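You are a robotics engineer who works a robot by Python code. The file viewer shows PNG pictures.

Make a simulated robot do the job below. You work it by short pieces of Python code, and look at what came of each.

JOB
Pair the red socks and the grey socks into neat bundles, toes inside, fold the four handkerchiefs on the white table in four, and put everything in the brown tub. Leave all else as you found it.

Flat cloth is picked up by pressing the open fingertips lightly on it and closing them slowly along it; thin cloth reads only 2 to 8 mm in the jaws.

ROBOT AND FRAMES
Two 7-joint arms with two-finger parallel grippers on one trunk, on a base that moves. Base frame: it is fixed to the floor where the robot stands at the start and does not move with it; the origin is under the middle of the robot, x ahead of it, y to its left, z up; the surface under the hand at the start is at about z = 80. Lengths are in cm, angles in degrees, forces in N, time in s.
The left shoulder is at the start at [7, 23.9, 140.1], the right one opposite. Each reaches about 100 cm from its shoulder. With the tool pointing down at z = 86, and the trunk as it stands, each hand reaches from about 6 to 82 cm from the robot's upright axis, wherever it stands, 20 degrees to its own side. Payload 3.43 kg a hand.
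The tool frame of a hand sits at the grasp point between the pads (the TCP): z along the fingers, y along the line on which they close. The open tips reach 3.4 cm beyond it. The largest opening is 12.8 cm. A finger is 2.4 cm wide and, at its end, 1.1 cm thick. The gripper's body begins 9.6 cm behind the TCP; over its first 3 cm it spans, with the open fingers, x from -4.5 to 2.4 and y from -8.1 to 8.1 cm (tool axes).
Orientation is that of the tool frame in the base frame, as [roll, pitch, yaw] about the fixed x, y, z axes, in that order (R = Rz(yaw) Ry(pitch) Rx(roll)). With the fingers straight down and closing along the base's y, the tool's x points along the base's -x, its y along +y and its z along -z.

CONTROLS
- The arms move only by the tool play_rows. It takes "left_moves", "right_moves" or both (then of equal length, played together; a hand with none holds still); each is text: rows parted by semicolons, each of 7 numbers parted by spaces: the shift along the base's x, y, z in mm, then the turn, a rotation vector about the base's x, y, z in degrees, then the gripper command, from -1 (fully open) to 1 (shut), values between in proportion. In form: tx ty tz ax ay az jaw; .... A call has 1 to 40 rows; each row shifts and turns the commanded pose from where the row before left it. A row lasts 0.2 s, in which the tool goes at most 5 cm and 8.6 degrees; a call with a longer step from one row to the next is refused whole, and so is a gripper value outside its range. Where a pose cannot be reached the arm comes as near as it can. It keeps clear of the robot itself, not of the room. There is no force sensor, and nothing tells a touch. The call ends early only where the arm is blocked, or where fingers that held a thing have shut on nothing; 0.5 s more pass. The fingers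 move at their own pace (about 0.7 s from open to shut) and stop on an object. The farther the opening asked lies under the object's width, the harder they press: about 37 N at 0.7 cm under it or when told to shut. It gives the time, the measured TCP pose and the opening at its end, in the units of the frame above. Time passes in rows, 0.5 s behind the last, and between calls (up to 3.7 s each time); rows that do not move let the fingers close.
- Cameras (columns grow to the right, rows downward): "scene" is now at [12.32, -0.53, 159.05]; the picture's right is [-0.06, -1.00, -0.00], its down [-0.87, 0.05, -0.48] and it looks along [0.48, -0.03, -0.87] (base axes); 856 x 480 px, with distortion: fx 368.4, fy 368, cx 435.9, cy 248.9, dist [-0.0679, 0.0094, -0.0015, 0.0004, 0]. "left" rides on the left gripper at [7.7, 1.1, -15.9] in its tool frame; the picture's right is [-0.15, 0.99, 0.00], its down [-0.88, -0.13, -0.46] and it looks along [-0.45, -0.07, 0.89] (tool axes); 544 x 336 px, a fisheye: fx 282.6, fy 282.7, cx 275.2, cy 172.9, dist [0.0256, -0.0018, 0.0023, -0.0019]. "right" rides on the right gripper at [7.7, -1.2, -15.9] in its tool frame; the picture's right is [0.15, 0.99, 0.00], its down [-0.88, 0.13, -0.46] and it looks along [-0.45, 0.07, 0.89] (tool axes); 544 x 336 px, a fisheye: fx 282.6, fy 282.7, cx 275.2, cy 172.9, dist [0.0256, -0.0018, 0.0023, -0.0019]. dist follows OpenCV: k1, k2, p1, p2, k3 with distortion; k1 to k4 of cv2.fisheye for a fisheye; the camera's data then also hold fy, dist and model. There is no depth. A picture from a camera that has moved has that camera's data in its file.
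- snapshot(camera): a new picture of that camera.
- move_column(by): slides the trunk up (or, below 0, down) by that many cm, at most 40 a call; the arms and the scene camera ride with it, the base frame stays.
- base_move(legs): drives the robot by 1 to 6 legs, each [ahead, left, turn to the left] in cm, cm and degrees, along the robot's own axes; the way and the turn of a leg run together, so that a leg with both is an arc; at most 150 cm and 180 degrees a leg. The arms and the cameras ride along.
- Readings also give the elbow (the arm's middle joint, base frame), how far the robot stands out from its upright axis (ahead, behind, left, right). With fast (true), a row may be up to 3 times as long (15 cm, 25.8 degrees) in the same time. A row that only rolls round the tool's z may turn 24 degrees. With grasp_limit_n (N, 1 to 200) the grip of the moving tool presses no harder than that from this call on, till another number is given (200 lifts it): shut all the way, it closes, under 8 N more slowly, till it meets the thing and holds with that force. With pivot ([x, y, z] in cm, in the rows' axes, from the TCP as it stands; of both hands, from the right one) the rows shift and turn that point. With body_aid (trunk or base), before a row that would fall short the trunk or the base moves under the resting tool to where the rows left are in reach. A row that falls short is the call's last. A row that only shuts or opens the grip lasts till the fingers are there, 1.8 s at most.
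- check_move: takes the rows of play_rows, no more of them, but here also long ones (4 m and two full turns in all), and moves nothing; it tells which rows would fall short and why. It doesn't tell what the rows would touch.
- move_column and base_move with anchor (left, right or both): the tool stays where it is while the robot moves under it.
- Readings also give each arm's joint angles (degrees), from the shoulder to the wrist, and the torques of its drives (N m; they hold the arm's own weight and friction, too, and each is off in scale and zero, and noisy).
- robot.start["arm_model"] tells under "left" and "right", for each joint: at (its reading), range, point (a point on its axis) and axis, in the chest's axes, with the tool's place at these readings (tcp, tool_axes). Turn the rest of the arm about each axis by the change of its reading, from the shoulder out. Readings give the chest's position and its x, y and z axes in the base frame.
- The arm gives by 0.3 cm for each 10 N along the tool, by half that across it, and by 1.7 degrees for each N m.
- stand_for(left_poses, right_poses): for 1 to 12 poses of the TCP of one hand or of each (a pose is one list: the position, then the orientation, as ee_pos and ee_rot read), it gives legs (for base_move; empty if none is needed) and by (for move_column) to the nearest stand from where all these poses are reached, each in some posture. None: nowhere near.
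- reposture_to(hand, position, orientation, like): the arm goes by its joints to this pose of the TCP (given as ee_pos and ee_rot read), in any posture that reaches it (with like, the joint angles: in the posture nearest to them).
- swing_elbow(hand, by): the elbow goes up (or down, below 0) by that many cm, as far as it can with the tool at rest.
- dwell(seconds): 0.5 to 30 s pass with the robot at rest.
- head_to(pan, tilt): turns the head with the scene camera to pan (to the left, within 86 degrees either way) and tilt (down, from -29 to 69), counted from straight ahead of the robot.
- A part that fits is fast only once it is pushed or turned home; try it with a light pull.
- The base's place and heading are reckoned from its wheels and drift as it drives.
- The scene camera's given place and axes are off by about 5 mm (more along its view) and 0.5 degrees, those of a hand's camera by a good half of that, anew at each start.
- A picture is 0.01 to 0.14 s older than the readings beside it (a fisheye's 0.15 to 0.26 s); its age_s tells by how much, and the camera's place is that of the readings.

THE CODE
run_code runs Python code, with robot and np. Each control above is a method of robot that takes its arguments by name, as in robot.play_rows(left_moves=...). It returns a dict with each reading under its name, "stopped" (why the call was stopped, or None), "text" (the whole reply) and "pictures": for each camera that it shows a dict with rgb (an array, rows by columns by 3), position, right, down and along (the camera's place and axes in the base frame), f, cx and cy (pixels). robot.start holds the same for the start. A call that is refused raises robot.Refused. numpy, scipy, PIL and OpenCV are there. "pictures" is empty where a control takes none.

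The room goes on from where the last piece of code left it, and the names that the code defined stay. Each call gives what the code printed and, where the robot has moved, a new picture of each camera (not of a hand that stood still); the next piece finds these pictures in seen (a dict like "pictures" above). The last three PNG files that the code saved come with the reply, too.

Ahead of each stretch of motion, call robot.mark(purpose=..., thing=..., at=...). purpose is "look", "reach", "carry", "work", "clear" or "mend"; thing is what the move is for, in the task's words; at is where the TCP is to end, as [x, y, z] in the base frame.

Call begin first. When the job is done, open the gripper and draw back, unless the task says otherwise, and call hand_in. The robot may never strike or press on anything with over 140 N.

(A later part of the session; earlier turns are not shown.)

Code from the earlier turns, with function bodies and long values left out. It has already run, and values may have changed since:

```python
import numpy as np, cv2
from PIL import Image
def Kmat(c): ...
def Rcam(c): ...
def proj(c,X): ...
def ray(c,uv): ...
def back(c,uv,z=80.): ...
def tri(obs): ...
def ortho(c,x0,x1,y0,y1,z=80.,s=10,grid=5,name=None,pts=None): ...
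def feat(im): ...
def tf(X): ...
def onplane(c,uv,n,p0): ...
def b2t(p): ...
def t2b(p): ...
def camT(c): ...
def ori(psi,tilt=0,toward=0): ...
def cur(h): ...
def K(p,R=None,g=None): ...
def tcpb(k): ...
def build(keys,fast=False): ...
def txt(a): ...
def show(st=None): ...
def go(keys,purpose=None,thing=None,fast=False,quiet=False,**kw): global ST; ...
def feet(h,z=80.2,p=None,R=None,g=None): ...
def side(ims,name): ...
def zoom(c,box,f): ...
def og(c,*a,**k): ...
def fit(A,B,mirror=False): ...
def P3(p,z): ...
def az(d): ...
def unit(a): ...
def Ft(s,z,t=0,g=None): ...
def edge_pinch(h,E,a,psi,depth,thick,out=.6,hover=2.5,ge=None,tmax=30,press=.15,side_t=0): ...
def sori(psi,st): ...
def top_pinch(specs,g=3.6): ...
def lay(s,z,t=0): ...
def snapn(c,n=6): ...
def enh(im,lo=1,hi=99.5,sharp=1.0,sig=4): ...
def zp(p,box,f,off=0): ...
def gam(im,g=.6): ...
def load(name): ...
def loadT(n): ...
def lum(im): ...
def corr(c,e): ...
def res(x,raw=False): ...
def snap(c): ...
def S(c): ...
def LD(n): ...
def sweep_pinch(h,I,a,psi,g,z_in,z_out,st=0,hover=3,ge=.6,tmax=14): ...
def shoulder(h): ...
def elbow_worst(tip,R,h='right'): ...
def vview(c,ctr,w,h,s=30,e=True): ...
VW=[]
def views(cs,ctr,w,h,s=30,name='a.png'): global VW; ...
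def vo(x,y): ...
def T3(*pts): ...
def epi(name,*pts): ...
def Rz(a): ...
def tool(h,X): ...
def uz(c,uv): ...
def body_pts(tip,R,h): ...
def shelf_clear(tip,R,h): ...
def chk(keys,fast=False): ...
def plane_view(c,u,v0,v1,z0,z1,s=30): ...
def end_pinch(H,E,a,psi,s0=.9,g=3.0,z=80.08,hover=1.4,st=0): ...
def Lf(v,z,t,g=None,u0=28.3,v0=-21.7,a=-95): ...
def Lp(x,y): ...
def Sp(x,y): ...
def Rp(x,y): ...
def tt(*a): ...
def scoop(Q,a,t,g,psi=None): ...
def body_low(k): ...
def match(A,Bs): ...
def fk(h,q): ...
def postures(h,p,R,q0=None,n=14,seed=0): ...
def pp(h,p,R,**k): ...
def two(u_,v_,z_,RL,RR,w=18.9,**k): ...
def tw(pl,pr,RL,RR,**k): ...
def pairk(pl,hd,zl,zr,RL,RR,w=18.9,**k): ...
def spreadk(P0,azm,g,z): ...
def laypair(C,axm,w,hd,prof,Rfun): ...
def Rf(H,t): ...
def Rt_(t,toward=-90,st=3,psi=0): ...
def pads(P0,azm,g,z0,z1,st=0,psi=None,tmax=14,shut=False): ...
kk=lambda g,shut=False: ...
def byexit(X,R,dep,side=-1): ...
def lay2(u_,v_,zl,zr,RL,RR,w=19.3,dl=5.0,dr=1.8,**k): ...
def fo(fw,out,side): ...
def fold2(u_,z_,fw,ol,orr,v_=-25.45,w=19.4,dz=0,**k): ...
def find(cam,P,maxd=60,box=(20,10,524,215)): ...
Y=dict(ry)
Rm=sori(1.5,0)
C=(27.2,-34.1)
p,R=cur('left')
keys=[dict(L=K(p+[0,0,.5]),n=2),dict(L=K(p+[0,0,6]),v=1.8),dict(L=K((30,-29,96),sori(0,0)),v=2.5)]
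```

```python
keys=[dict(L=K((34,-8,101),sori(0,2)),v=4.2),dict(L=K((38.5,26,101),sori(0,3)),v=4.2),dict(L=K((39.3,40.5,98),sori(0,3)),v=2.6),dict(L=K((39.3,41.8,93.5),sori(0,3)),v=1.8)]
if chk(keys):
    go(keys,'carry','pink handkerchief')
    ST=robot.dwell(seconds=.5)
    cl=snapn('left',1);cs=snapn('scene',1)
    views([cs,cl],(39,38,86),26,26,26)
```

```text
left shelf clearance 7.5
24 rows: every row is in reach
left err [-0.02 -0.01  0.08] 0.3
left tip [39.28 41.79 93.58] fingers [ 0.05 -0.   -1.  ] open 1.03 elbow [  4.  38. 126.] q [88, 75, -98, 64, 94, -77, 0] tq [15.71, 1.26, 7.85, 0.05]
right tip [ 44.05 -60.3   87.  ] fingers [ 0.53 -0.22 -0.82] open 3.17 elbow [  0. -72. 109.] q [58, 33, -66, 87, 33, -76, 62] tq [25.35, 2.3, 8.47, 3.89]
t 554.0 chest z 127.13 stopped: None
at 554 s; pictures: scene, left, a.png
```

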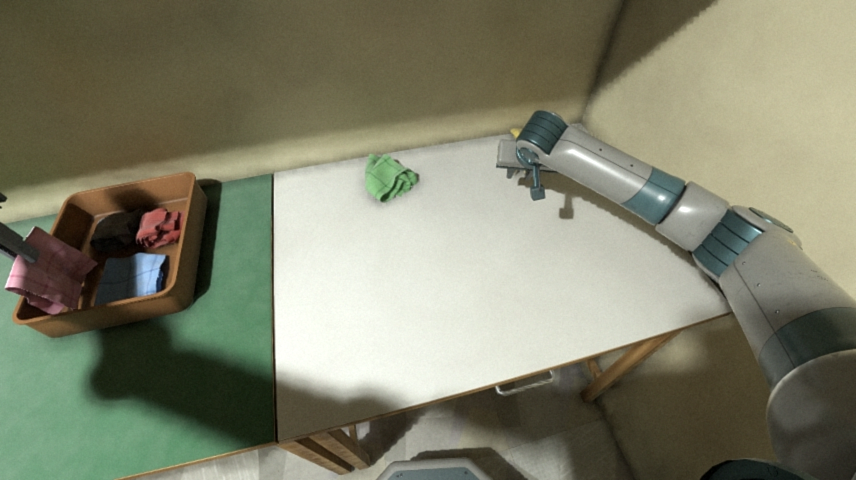

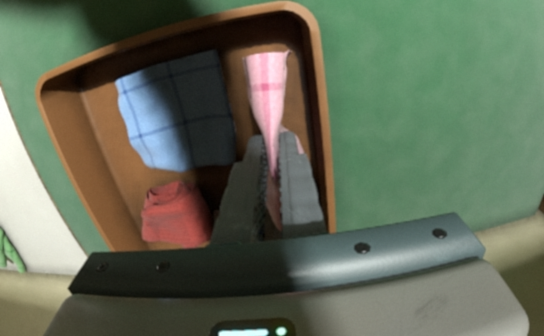

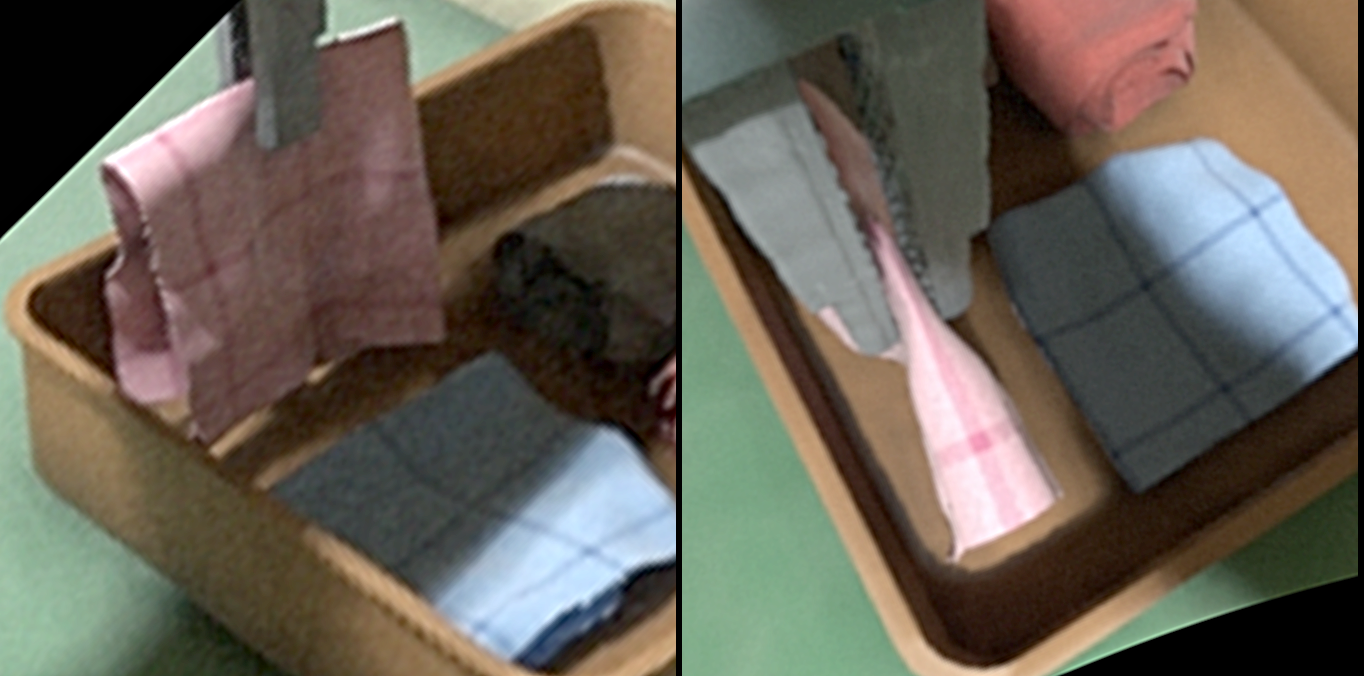

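```python
def Rl_(t): return Rt_(t,toward=90)
keys=[dict(L=K((39.3,41.6,91.2),sori(0,3)),v=1.5),dict(L=K((39.3,38.2,89.8),Rl_(4)),v=1.6),dict(L=K((39.3,33.8,88),Rl_(11)),v=1.8),dict(L=K((39.3,30,85.7),Rl_(19)),v=1.8),dict(L=K((39.3,27.2,84.2),Rl_(25)),v=1.5)]
p=keys[-1]['L'][0]
rel=[dict(L=K(p+[0,-1.0,.4],None,2.8),n=3),dict(L=K(p+[0,-3,1.6],Rl_(20),3),v=1.5),dict(L=K(p+[0,-2,7],Rl_(8),4),v=3),dict(L=K((39,27,95),sori(0,2),5),v=3.5)]
print([round(body_low(k['L']),1) for k in keys[-1:]+rel[1:]])
if chk(keys+rel):
    go(keys,'carry','pink handkerchief',quiet=True)
    go(rel,'clear','pink handkerchief')
    cl=snapn('left',3);cs=snapn('scene',3)
    side([gam(og(cl,27,52,15,48,z=83,s=22),.7),gam(zoom(cs,(20,190,220,330),4),.8)],'a.png')
```

```text
[np.float64(92.4), np.float64(95.1), np.float64(102.8), np.float64(107.9)]
23 rows: every row is in reach
left err [-0.01 -0.04  0.04] 0.4
left tip [38.99 26.96 95.04] fingers [ 0.04 -0.   -1.  ] open 5.04 elbow [  6.  37. 127.] q [92, 73, -100, 85, 90, -80, 24] tq [18.05, -0.2, 9.17, -0.23]
right tip [ 44.04 -60.29  87.01] fingers [ 0.53 -0.22 -0.82] open 3.17 elbow [  0. -72. 109.] q [58, 33, -66, 87, 33, -76, 62] tq [25.37, 2.59, 8.42, 3.55]
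t 559.9 chest z 127.11 stopped: None
at 560 s; pictures: scene, left, a.png
```

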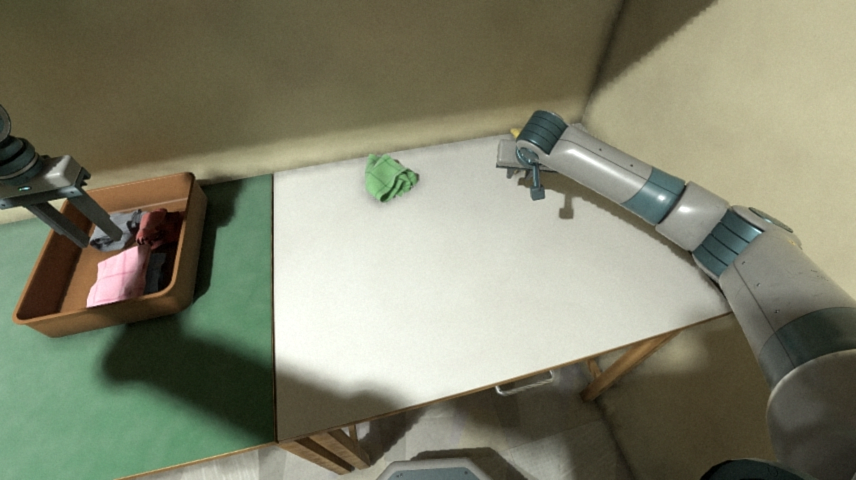

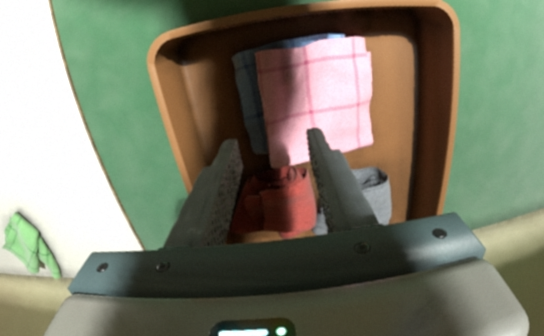

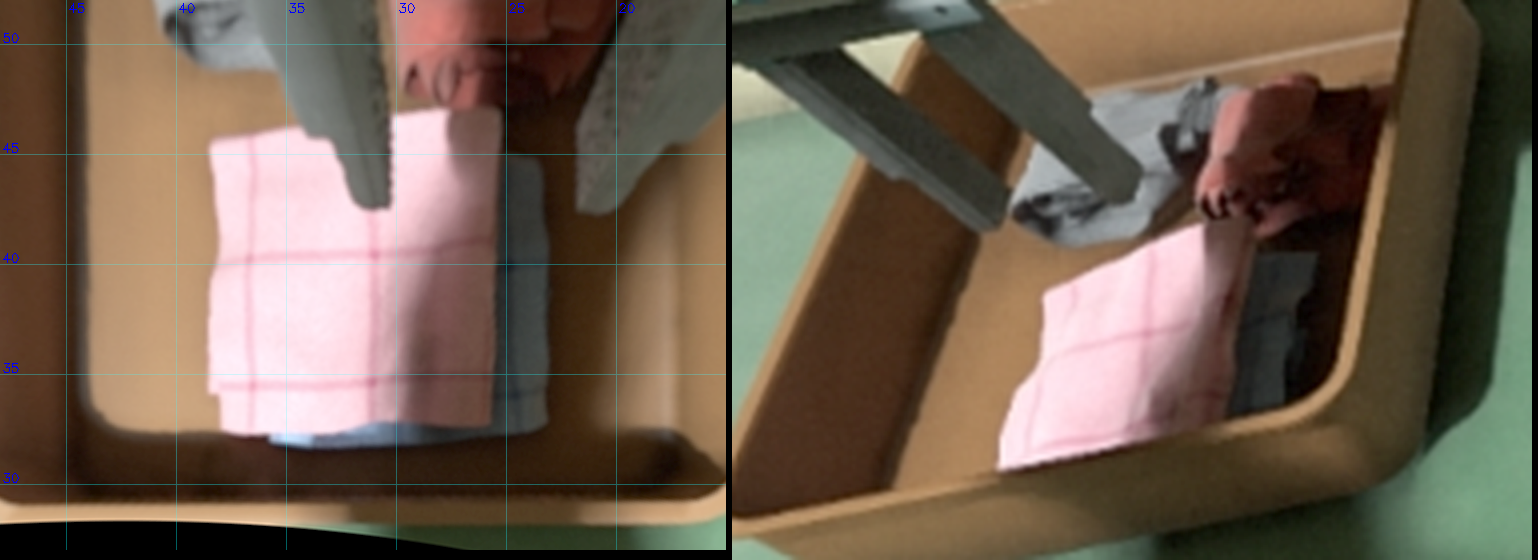

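```python
cr=snapn('right',8)
views([cs,cl],(39,31,83),22,20,34,name='a.png');VWa=list(VW)
cr2=dict(cr);cr2['rgb']=gam(cr['rgb'],.7)
views([cr2,Y['874_right'],Y['863_right']],(52.5,-64.5,81.5),10,10,52,name='b.png');VWb=list(VW)
```

```text
at 560 s; pictures: a.png, b.png
```

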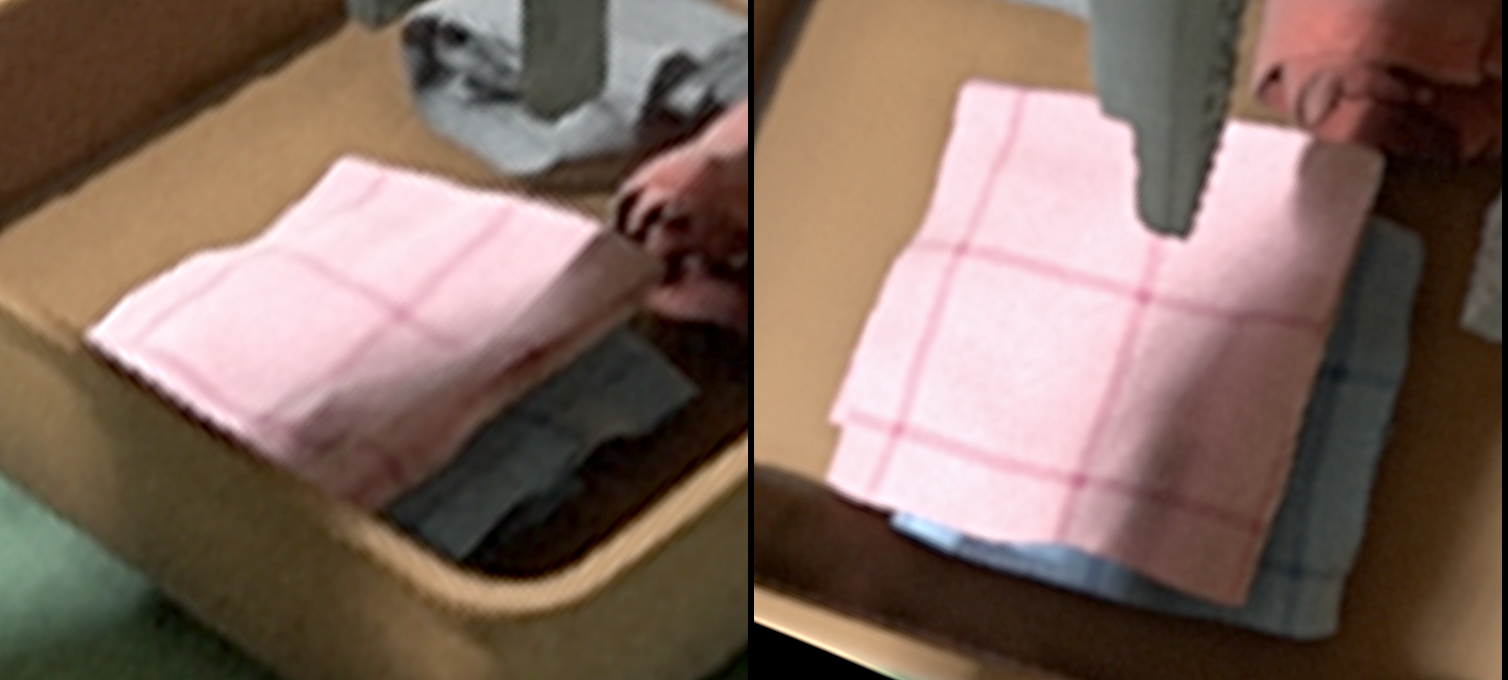

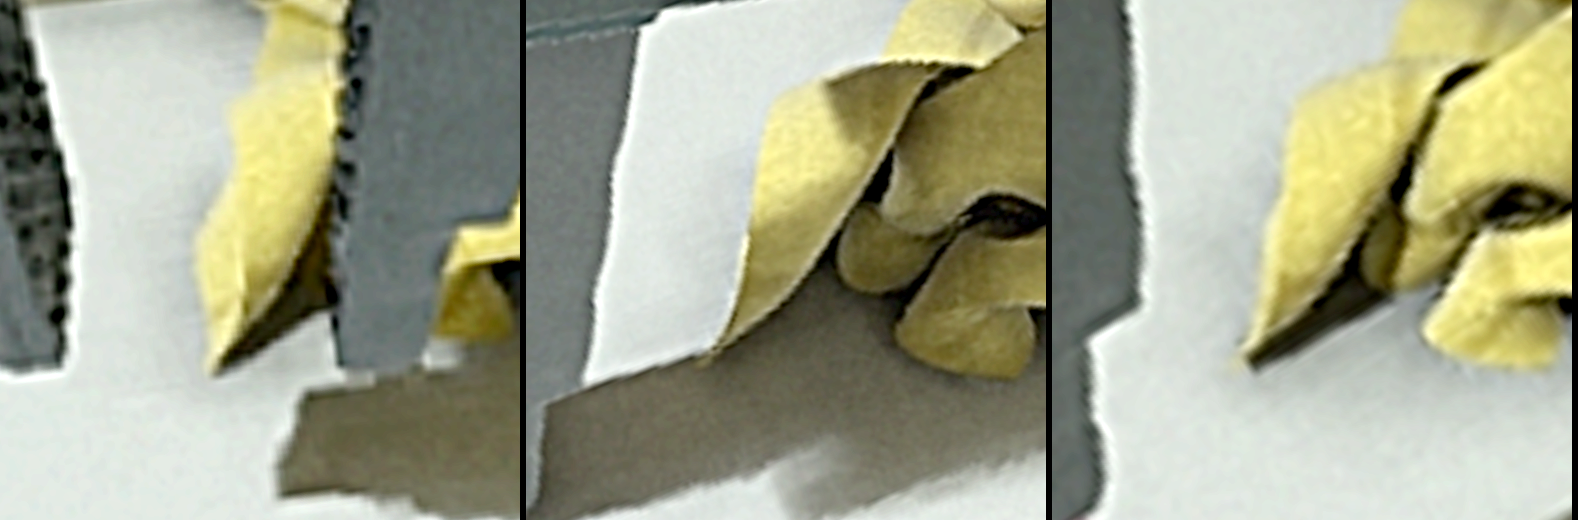

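```python
VW=VWa
for a,b in [((402,316),(1145,295)),((272,250),(960,250)),((343,157),(968,80)),((88,338),(828,482)),((697,393),(1422,243)),((660,268),(1382,160)),((267,425),(1080,480))]: T3(a,b)
VW=VWb
T3((212,378),(703,366),(1240,370))
match([(240,345),(275,290),(305,240),(330,190)],[(703,366),(770,305),(830,235),(880,165),(925,85)])
match([(205,320),(197,245),(228,185),(232,105)],[(703,366),(735,310),(748,230),(758,150),(772,100)])
T3((860,292),(1385,290));T3((840,250),(1362,250));T3((897,335),(1425,330));T3((885,205),(1408,205))
```

```text
[40.3 31.  83.2] [0.5, 1.0]
[40.4 36.8 82.4] [0.4, 0.5]
[45.8 38.8 82.1] [1.0, 1.6]
[32.8 37.4 83.2] [3.1, 4.6]
[44.9 23.4 82. ] [0.5, 1.0]
[45.6 25.6 85.1] [0.7, 1.5]
[34.7 31.1 82.3] [0.1, 0.2]
[ 50.9 -62.9  80.3] [0.8, 1.1, 0.2]
(240, 345) [703. 366.] [ 49.38 -62.85  82.05] 1.41
(275, 290) [746. 327.] [ 49.44 -63.56  82.93] 0.0
(305, 240) [797. 273.] [ 50.35 -64.5   83.2 ] 0.2
(330, 190) [839. 222.] [ 51.05 -65.28  83.67] 0.0
(205, 320) [737. 295.] [ 53.16 -63.57  79.93] 0.54
(197, 245) [749. 223.] [ 54.37 -63.89  80.88] 0.34
(228, 185) [753. 186.] [ 52.7  -63.93  83.19] 0.34
(232, 105) [769. 109.] [ 53.31 -64.27  84.48] 0.24
[ 52.5 -66.   80.5] [0.2, 0.1]
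[ 53.9 -65.7  80.4] [0.1, 0.0]
[ 51.3 -66.5  80.5] [0.1, 0.1]
[ 54.7 -66.8  80.9] [0.4, 0.3]
at 560 s; pictures: none, as the robot has not moved
```

```python
P0=np.array([53.45,-63.25]);az1=-112;S_=35
def yk(g,dz=0,back=0,shut=False): return pads(P0-unit(-22)*back,az1,g,80.2+dz,80.5+dz,S_,psi=-22,tmax=8,shut=shut)
keys=[dict(R=yk(2.8,2.6,2.6),L=K((38,14,98),sori(-10,5),4),v=3.6),dict(R=yk(2.8),L=K((35,4,99),ori(-25,15,-60),4),v=3.5,n=4),
      dict(R=yk(.6),L=K((30,-9,99),ori(-52,36,-80),4),n=5),dict(R=yk(.4,shut=True),L=K((28,-15,99),ori(-68,50,-86),4),n=3)]
if chk(keys):
    go(keys,'reach','yellow handkerchief',who='right')
    p,R=cur('right')
    go([dict(R=K(p+[-3,1.2,4]),L=K((26,-20,98),ori(-82,62,-90),4),v=1.8)],'carry','yellow handkerchief',who='right')
    cr=snapn('right',3);cs=snapn('scene',3);cl=snapn('left',2)
    side([gam(enh(zoom(cr,(170,60,360,230),4.5)),.7),enh(zoom(cl,(270,60,420,200),5))],'a.png')
```

```text
right elbow at worst v [-68.3, -65.1, -63.1, -63.0]
16 rows: every row is in reach
left err [ 0.02  0.07 -0.01] 0.4
right err [-0.01 -0.21  0.03] 0.2
left tip [ 28.02 -14.93  98.99] fingers [ 0.06 -0.76 -0.64] open 3.93 elbow [  9.  34. 122.] q [75, 66, -89, 119, 105, -37, -18] tq [17.19, 4.5, 8.73, 2.31]
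right tip [ 53.36 -63.65  81.1 ] fingers [ 0.49 -0.32 -0.81] open 0.18 elbow [  7. -63. 109.] q [63, 17, -69, 51, 31, -62, 48] tq [29.29, 0.45, 6.02, 3.79]
t 564.5 chest z 127.21 stopped: None
left err [-0.02 -0.08 -0.03] 0.3
right err [-0.07 -0.02 -0.04] 0.0
left tip [ 25.98 -20.08  97.97] fingers [ 0.   -0.88 -0.47] open 3.93 elbow [ 10.  33. 118.] q [64, 62, -84, 117, 117, -28, -46] tq [17.64, 5.9, 8.71, 2.94]
right tip [ 50.3  -62.47  85.06] fingers [ 0.49 -0.32 -0.81] open 0.18 elbow [  6. -67. 110.] q [63, 23, -70, 67, 31, -72, 53] tq [28.7, 0.95, 7.21, 3.82]
t 565.8 chest z 127.12 stopped: None
at 566 s; pictures: scene, right, left, a.png
```

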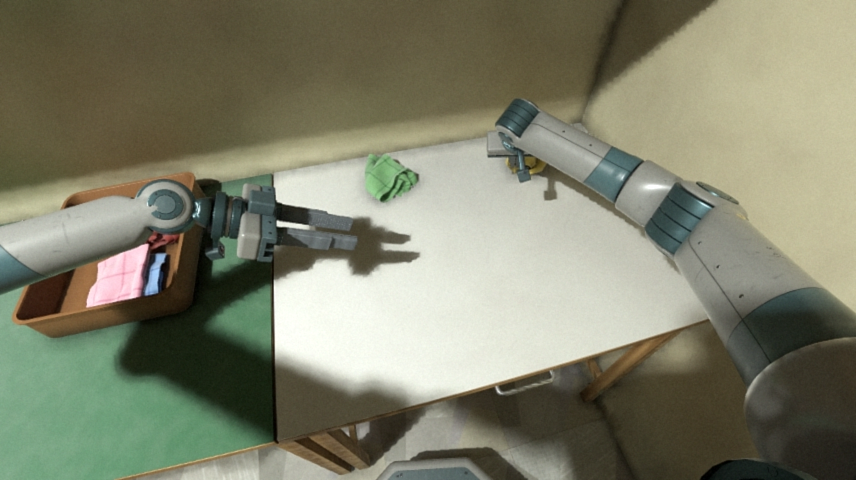

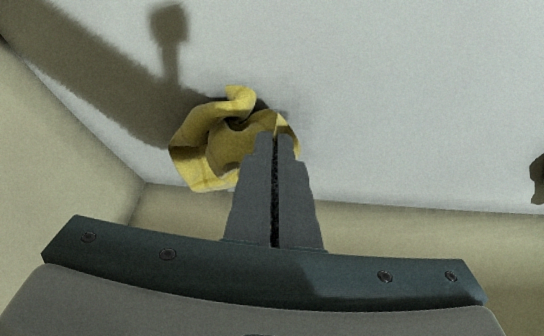

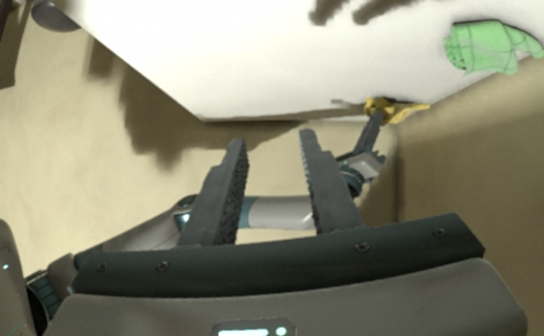

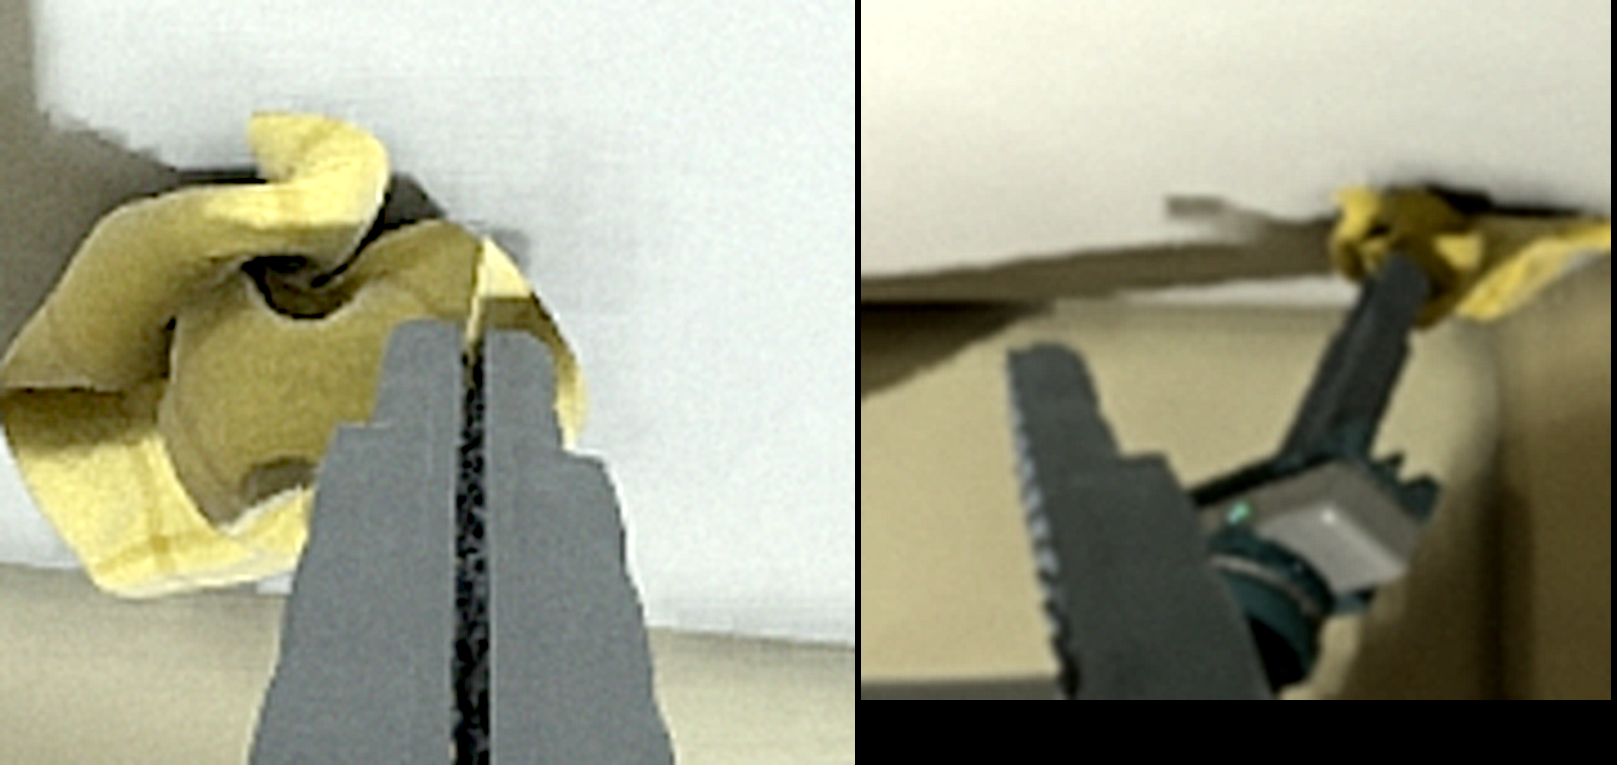

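```python
keys=[dict(R=K((40,-56,98),ori(15,28,0)),L=K((25,-22,97),ori(-88,68,-90),4),v=4),dict(R=K((28,-48,112),ori(52,22,25)),L=K((24,-24,97),ori(-90,72,-90),4),v=3.5),dict(R=K((22.5,-44,119),ori(80,19,40)),L=K((23,-26,97),ori(-90,74,-90),4),v=2.2)]
if chk(keys):
    go(keys,'carry','yellow handkerchief',who='right')
    ST=robot.dwell(seconds=1.5)
```

```text
right shelf clearance 4.0
right elbow at worst v [-77.2, -79.0, -77.9]
16 rows: every row is in reach
left err [-0.01 -0.01  0.04] 0.3
right err [0.   0.01 0.04] 0.2
left tip [ 22.99 -26.01  97.04] fingers [-0.   -0.96 -0.27] open 3.93 elbow [  9.  30. 111.] q [49, 56, -75, 117, 126, -20, -68] tq [16.83, 8.17, 8.46, 3.65]
right tip [ 22.5  -43.99 119.04] fingers [ 0.25  0.21 -0.94] open 0.18 elbow [  2. -76. 129.] q [90, 38, -59, 117, 95, -100, -13] tq [23.25, -1.85, 7.9, -1.32]
t 569.6 chest z 127.14 stopped: None
at 571 s; pictures: scene, right, left
```

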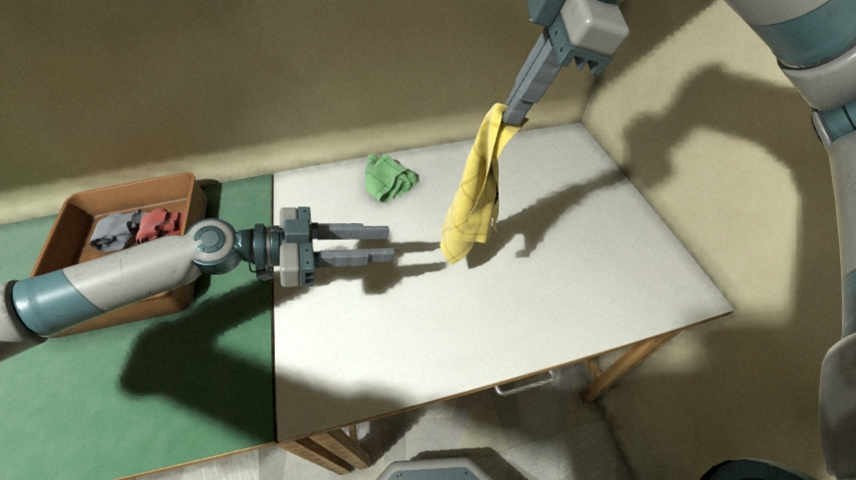

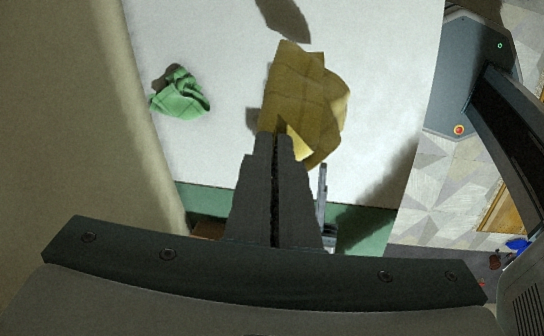

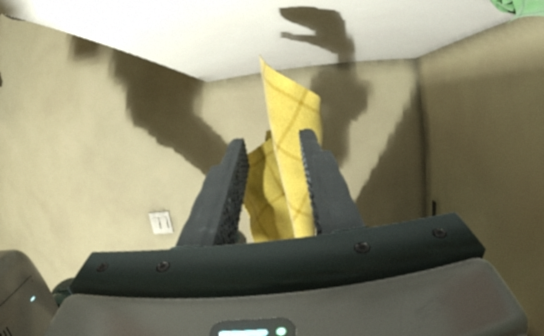

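```python
cl=snapn('left',4);cs=snapn('scene',4);cr=snapn('right',4)
def yl(c,g=1):
    d=dict(c);a=c['rgb'].astype(np.float32);r=a[...,0]
    hp=r-cv2.GaussianBlur(r,(0,0),2.5)
    d['rgb']=gam(np.clip(a+hp[...,None]*1.6,0,255).astype(np.uint8),g);return d
views([yl(cs),yl(cl),yl(cr,.75)],(22,-42,104),20,38,26)
```

```text
at 573 s; pictures: a.png
```

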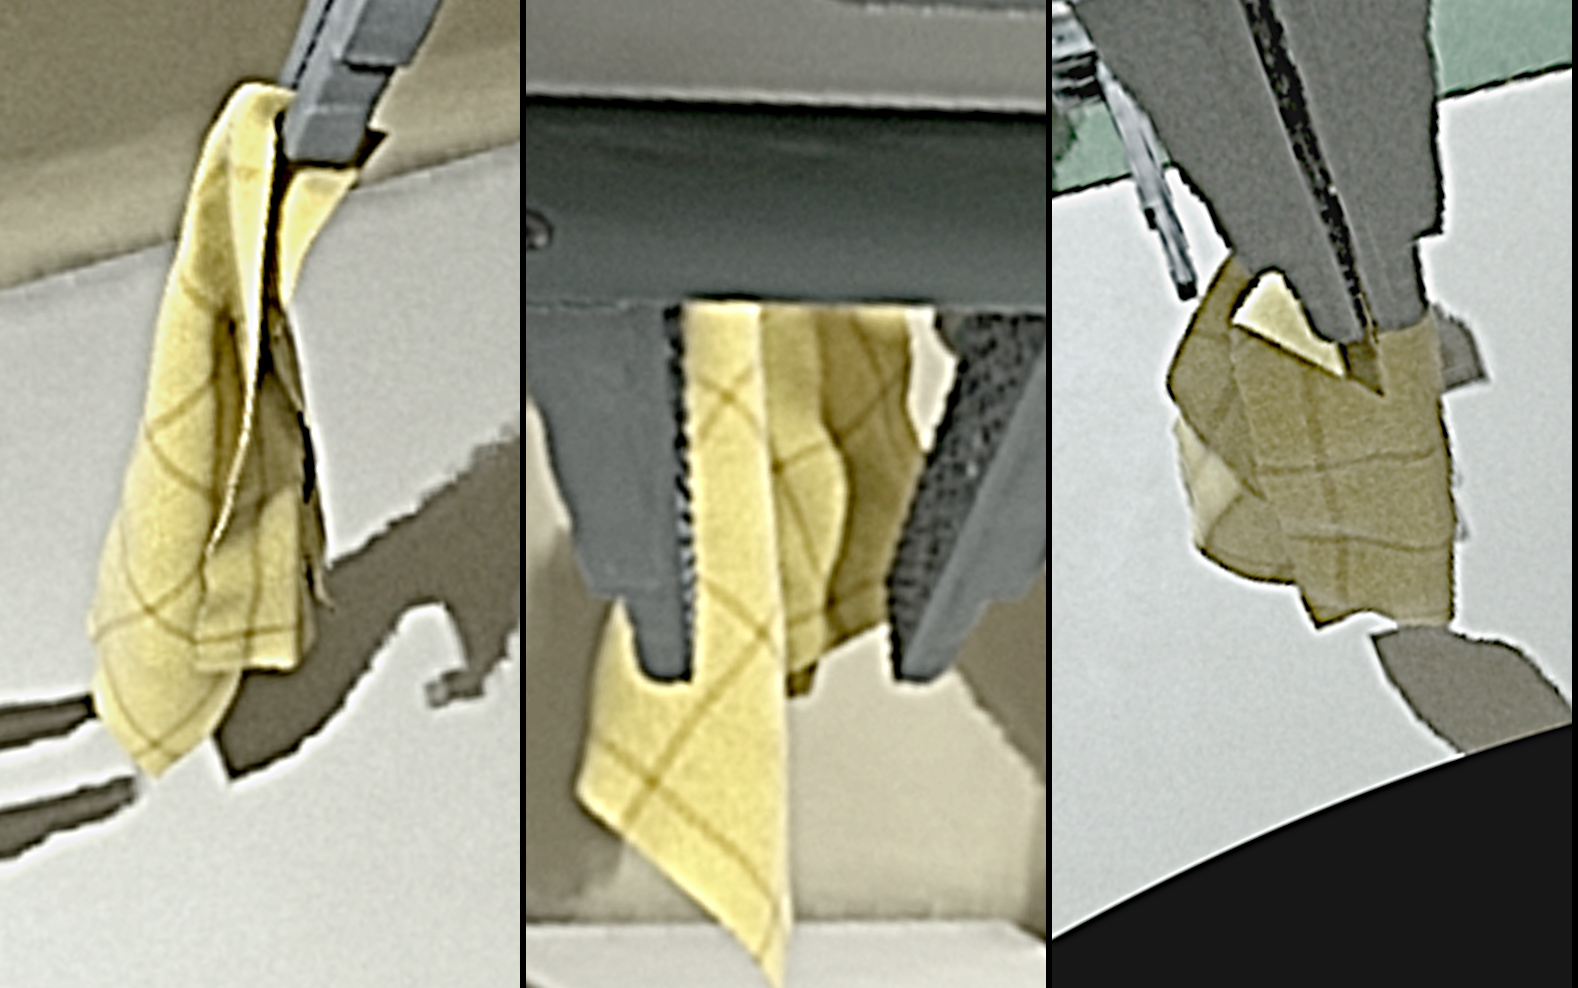

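```python
T3((155,775),(778,985))
T3((195,670),(1195,545));T3((195,670),(890,622));T3((195,670),(1170,385))
T3((330,602),(1320,625));T3((330,602),(800,695));T3((330,602),(1453,620))
T3((292,668),(1295,580));T3((292,668),(825,650))
T3((208,555),(1178,425));T3((208,555),(922,460));T3((208,555),(1170,385))
print(cur('right')[0])
side([zoom(yl(cs),(430,90,540,275),5.3),zoom(yl(cr,.7),(245,25,365,185),6)],'b.png')
```

```text
[ 22.5 -37.   87.8] [0.0, 0.1]
[ 18.1 -39.   98.2] [9.4, 11.2]
[ 18.9 -37.8  98.7] [1.0, 1.4]
[ 17.2 -36.  103. ] [8.0, 9.3]
[ 21.4 -45.   96.7] [0.4, 0.5]
[ 21.4 -45.   96.6] [0.8, 1.0]
[ 27.1 -46.6  91.4] [7.8, 10.0]
[ 20.8 -42.5  94.8] [2.6, 3.0]
[ 19.7 -42.   97.5] [5.9, 7.7]
[ 18.1 -38.3 105.9] [1.8, 2.3]
[ 18.  -38.4 105. ] [5.4, 6.7]
[ 17.8 -37.7 106.9] [2.1, 2.7]
[ 22.52333061 -44.00257184 119.02777996]
at 573 s; pictures: b.png
```

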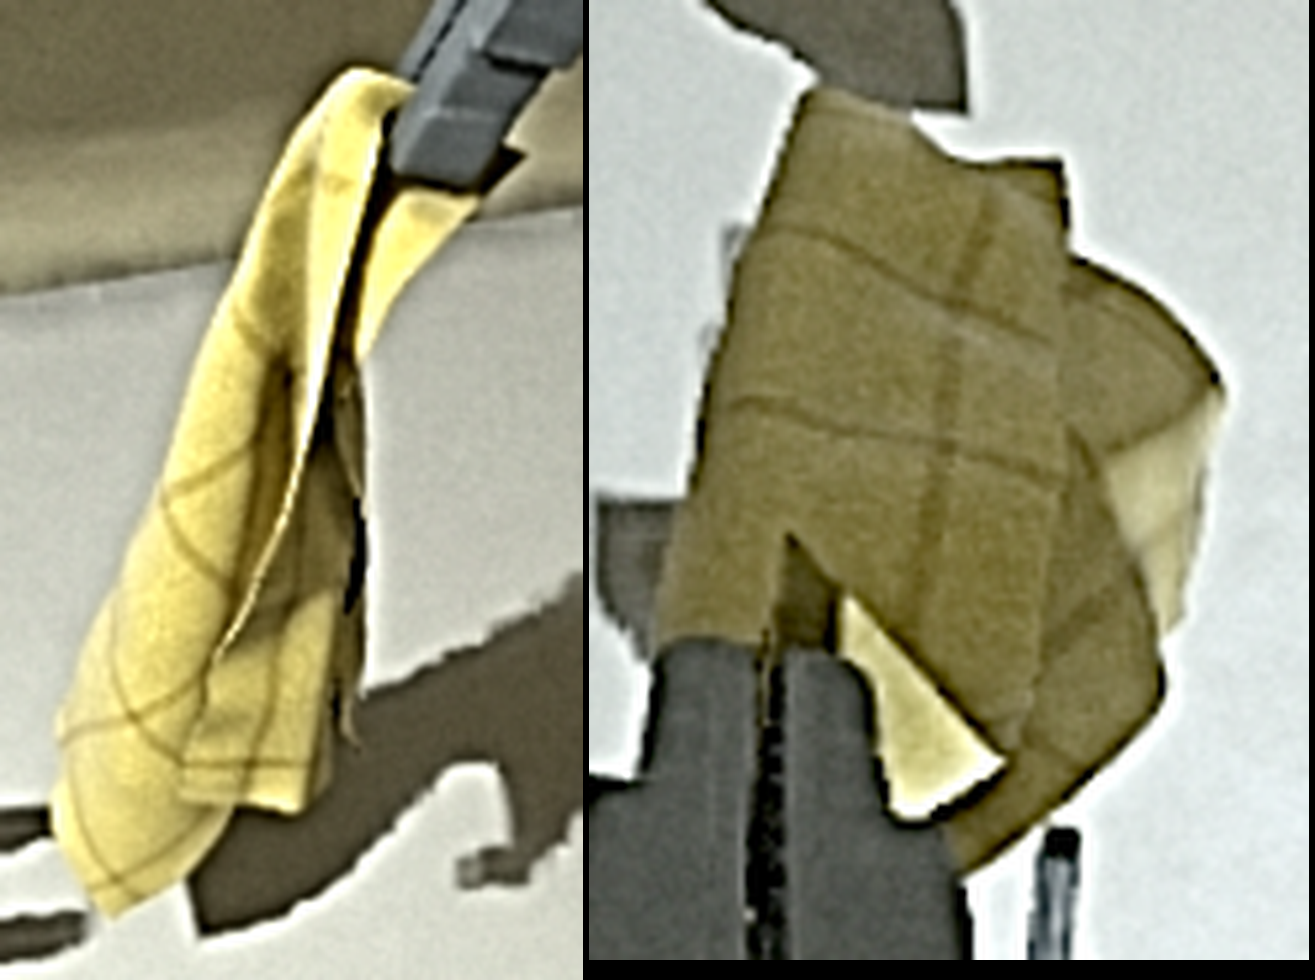

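```python
a=-78;RLg=ori(a,76,a)
keys=[dict(L=K((17.8,-32.5,100.8),RLg,3.0),v=2.5)]
pp('left',*keys[-1]['L'][:2])
if chk(keys):
    go(keys,'reach','yellow handkerchief')
    cl=snapn('left',3);cs=snapn('scene',3);cr=snapn('right',3)
    views([yl(cs),yl(cl),yl(cr,.75)],(19.5,-39,101),12,16,44)
```

```text
left [ 17.8 -32.5 100.8]
    [-8.  9. 86.] [6, 14, -15, 134, 61, -67, -28]
    [ 12.  27. 110.] [55, 50, -86, 134, 5, -21, 55]
    [ 23.  16. 130.] [99, 34, -144, 134, -56, -45, 132]
4 rows: every row is in reach
left err [ 0.05  0.06 -0.04] 0.1
left tip [ 17.85 -32.44 100.76] fingers [ 0.2  -0.95 -0.24] open 2.92 elbow [ 20.  22. 124.] q [87, 44, -128, 135, 134, 33, -65] tq [20.34, 0.56, 7.45, 3.31]
right tip [ 22.54 -44.08 119.03] fingers [ 0.25  0.21 -0.94] open 0.18 elbow [  2. -76. 129.] q [90, 38, -59, 117, 95, -100, -13] tq [22.61, -1.47, 8.14, -1.45]
t 575.6 chest z 127.14 stopped: None
at 576 s; pictures: scene, left, a.png
```

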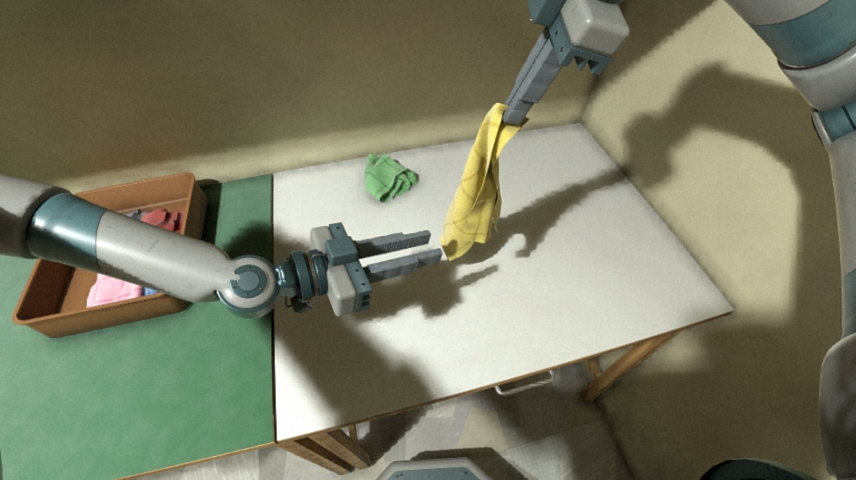

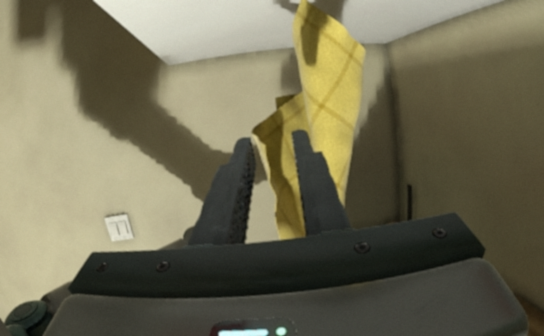

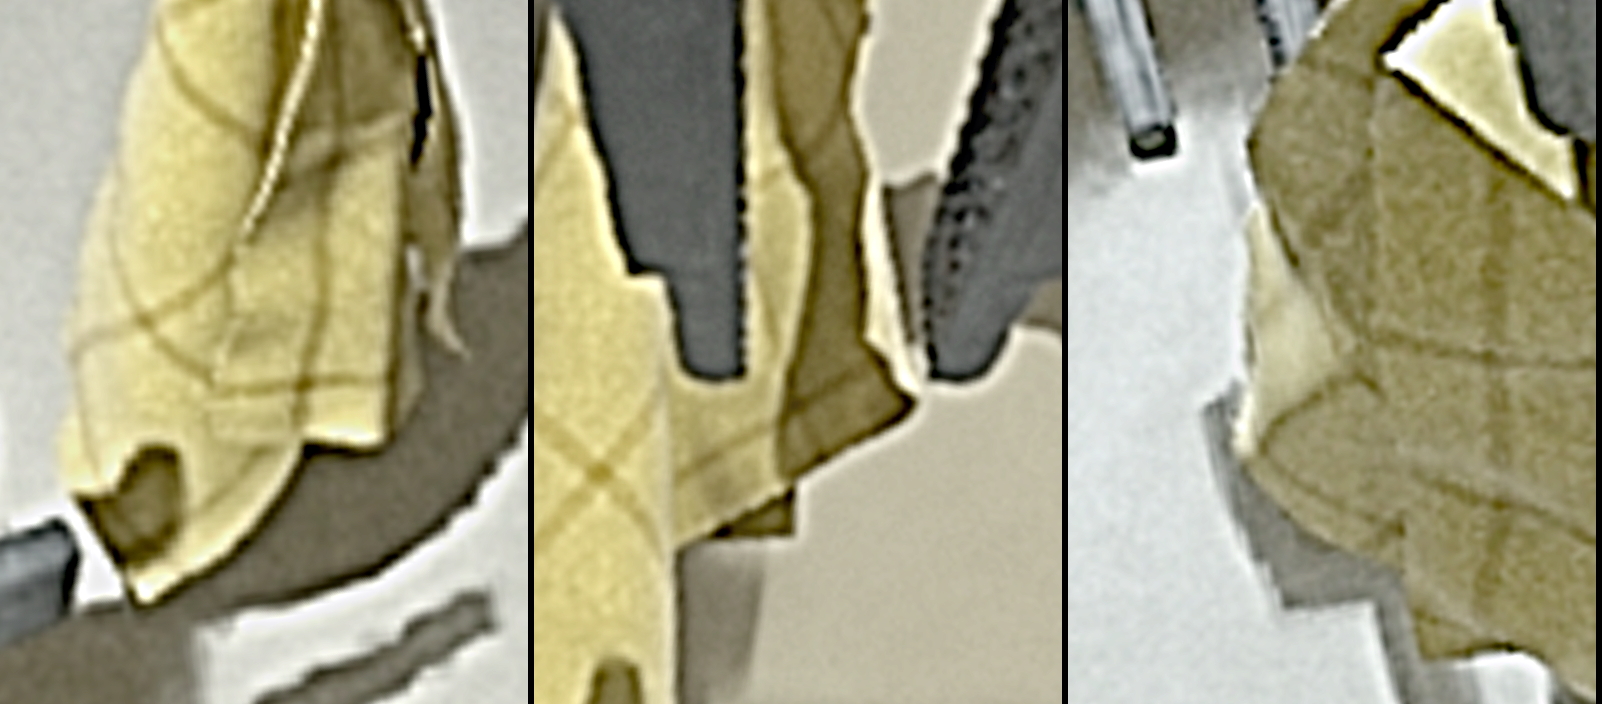

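```python
A=T3((210,438),(917,402),(1243,455))
T3((210,438),(917,402))
T3((217,385),(868,340))
T3((232,245),(862,165),(1255,205))
T3((302,388),(790,410))
T3((297,443),(780,485))
T3((383,443),(680,550))
T3((150,320),(597,467))
```

```text
[ 17.5 -38.9  99.5] [11.7, 8.2, 12.4]
[ 17.3 -37.1 100.2] [4.9, 8.7]
[ 18.1 -37.5 101.4] [3.1, 5.3]
[ 18.2 -37.9 105.5] [3.8, 6.2, 2.1]
[ 19.6 -39.9  99.6] [1.6, 2.8]
[ 19.7 -39.7  97.8] [2.6, 4.4]
[ 21.8 -42.3  95.5] [8.6, 14.2]
[ 23.7 -37.7  98.3] [0.4, 0.9]
at 576 s; pictures: none, as the robot has not moved
```

```python
T3((210,438),(778,485));T3((383,443),(917,402),(1243,455));T3((383,443),(917,402));T3((917,402),(1243,455))
T3((232,245),(810,200));T3((217,385),(783,412))
im=np.array(Image.open('a.png').convert('RGB'))
def epis(im,pts):
    cols=[(255,0,0),(0,160,255),(255,0,255),(0,200,0),(255,128,0),(0,0,0)]
    grids=[]
    for off,W,c,f in VW:
        xs,ys=np.meshgrid(np.arange(0,W,4.),np.arange(0,im.shape[0],4.));px=np.array([f(x,y) for x,y in zip(xs.ravel(),ys.ravel())]) if False else None
        grids.append(None)
    return im
```

```text
[ 19.8 -37.8  98. ] [0.4, 0.8]
[ 17.  -40.8  99.9] [0.9, 1.2, 1.6]
[ 16.9 -40.8  99.9] [0.4, 0.7]
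[ 17.1 -40.9 100. ] [1.3, 1.1]
[ 19.4 -38.4 104.6] [2.0, 3.2]
[ 19.8 -38.   99.7] [1.1, 1.9]
at 576 s; pictures: none, as the robot has not moved
```

```python
A=np.array([19.8,-37.8,98.0]);a=-102;d3=np.r_[unit(a),0];n3=np.r_[unit(a+90),0];R=ori(a,76,a)
G=A+d3*2.1+[0,0,1.3]
keys=[dict(L=K(G-d3*5-n3*.9+[0,0,1.0],R,3.0)),dict(L=K(G-n3*.8),v=1.3),dict(L=K(G-n3*.5,None,0),n=3),dict(n=1)]
if chk(keys):
    go(keys,'reach','yellow handkerchief')
    cl=snapn('left',1);cs=snapn('scene',1);cr=snapn('right',1)
    views([yl(cs),yl(cl),yl(cr,.75)],(19.5,-39,101),12,16,44)
```

```text
11 rows: every row is in reach
left err [-0.03  0.01  0.04] 0.3
left tip [ 18.84 -39.74  99.34] fingers [-0.2  -0.95 -0.24] open 0.16 elbow [ 17.  19. 108.] q [57, 38, -80, 112, 117, -23, -58] tq [20.97, 2.47, 8.44, 4.52]
right tip [ 22.54 -44.1  119.03] fingers [ 0.25  0.21 -0.94] open 0.18 elbow [  2. -76. 129.] q [90, 38, -59, 117, 95, -100, -13] tq [22.4, -1.88, 8.12, -1.28]
t 578.8 chest z 127.05 stopped: None
at 579 s; pictures: scene, left, a.png
```

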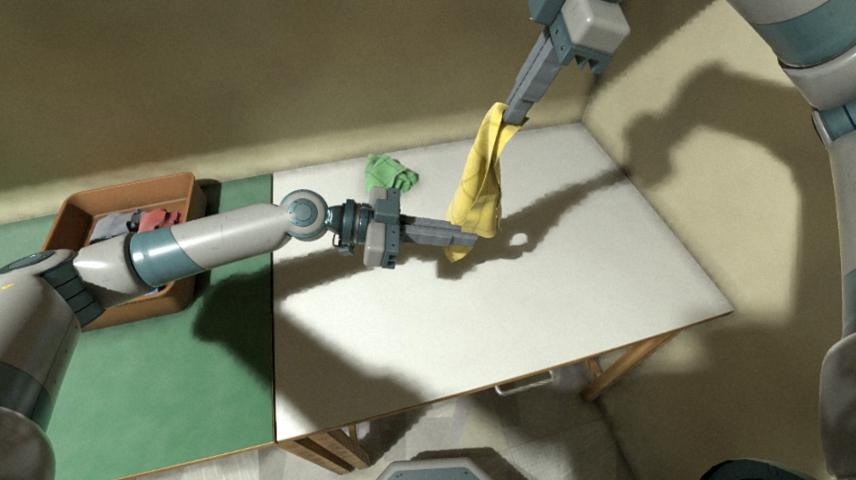

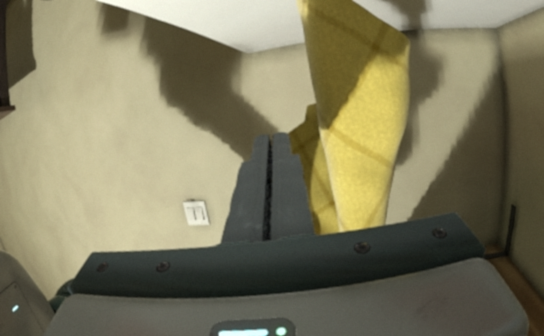

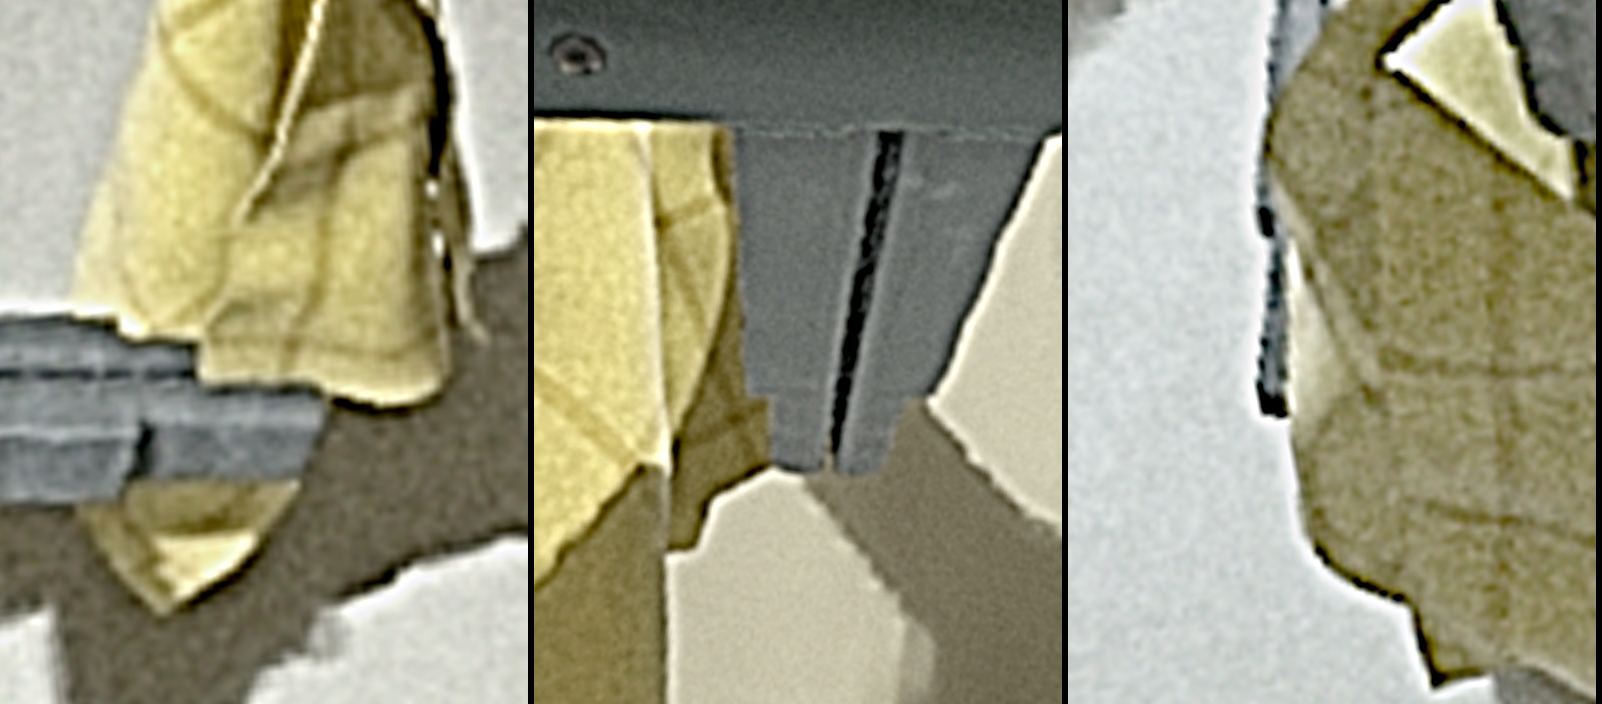

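```python
p,R=cur('left')
keys=[dict(L=K(p-n3*.2,None,1.5),n=2),dict(L=K(p-n3*.3+[0,0,1.45]),n=2),dict(L=K(None,None,0),n=2),dict(n=1)]
if chk(keys):
    go(keys,'mend','yellow handkerchief')
    cl=snapn('left',1);cs=snapn('scene',3);cr=snapn('right',1)
    views([yl(cs),yl(cl),yl(cr,.75)],(19.5,-39,101),12,16,44)
```

```text
7 rows: every row is in reach
left err [ 0.06 -0.06 -0.1 ] 0.2
left tip [ 18.61 -39.74 100.69] fingers [-0.2  -0.95 -0.24] open 0.18 elbow [ 17.  19. 109.] q [59, 39, -80, 113, 116, -22, -54] tq [21.42, 2.81, 8.33, 4.05]
right tip [ 22.53 -44.1  119.02] fingers [ 0.25  0.21 -0.94] open 0.18 elbow [  2. -76. 129.] q [90, 38, -59, 117, 95, -100, -13] tq [22.63, -1.44, 8.02, -1.48]
t 581.0 chest z 127.05 stopped: None
at 581 s; pictures: scene, left, a.png
```

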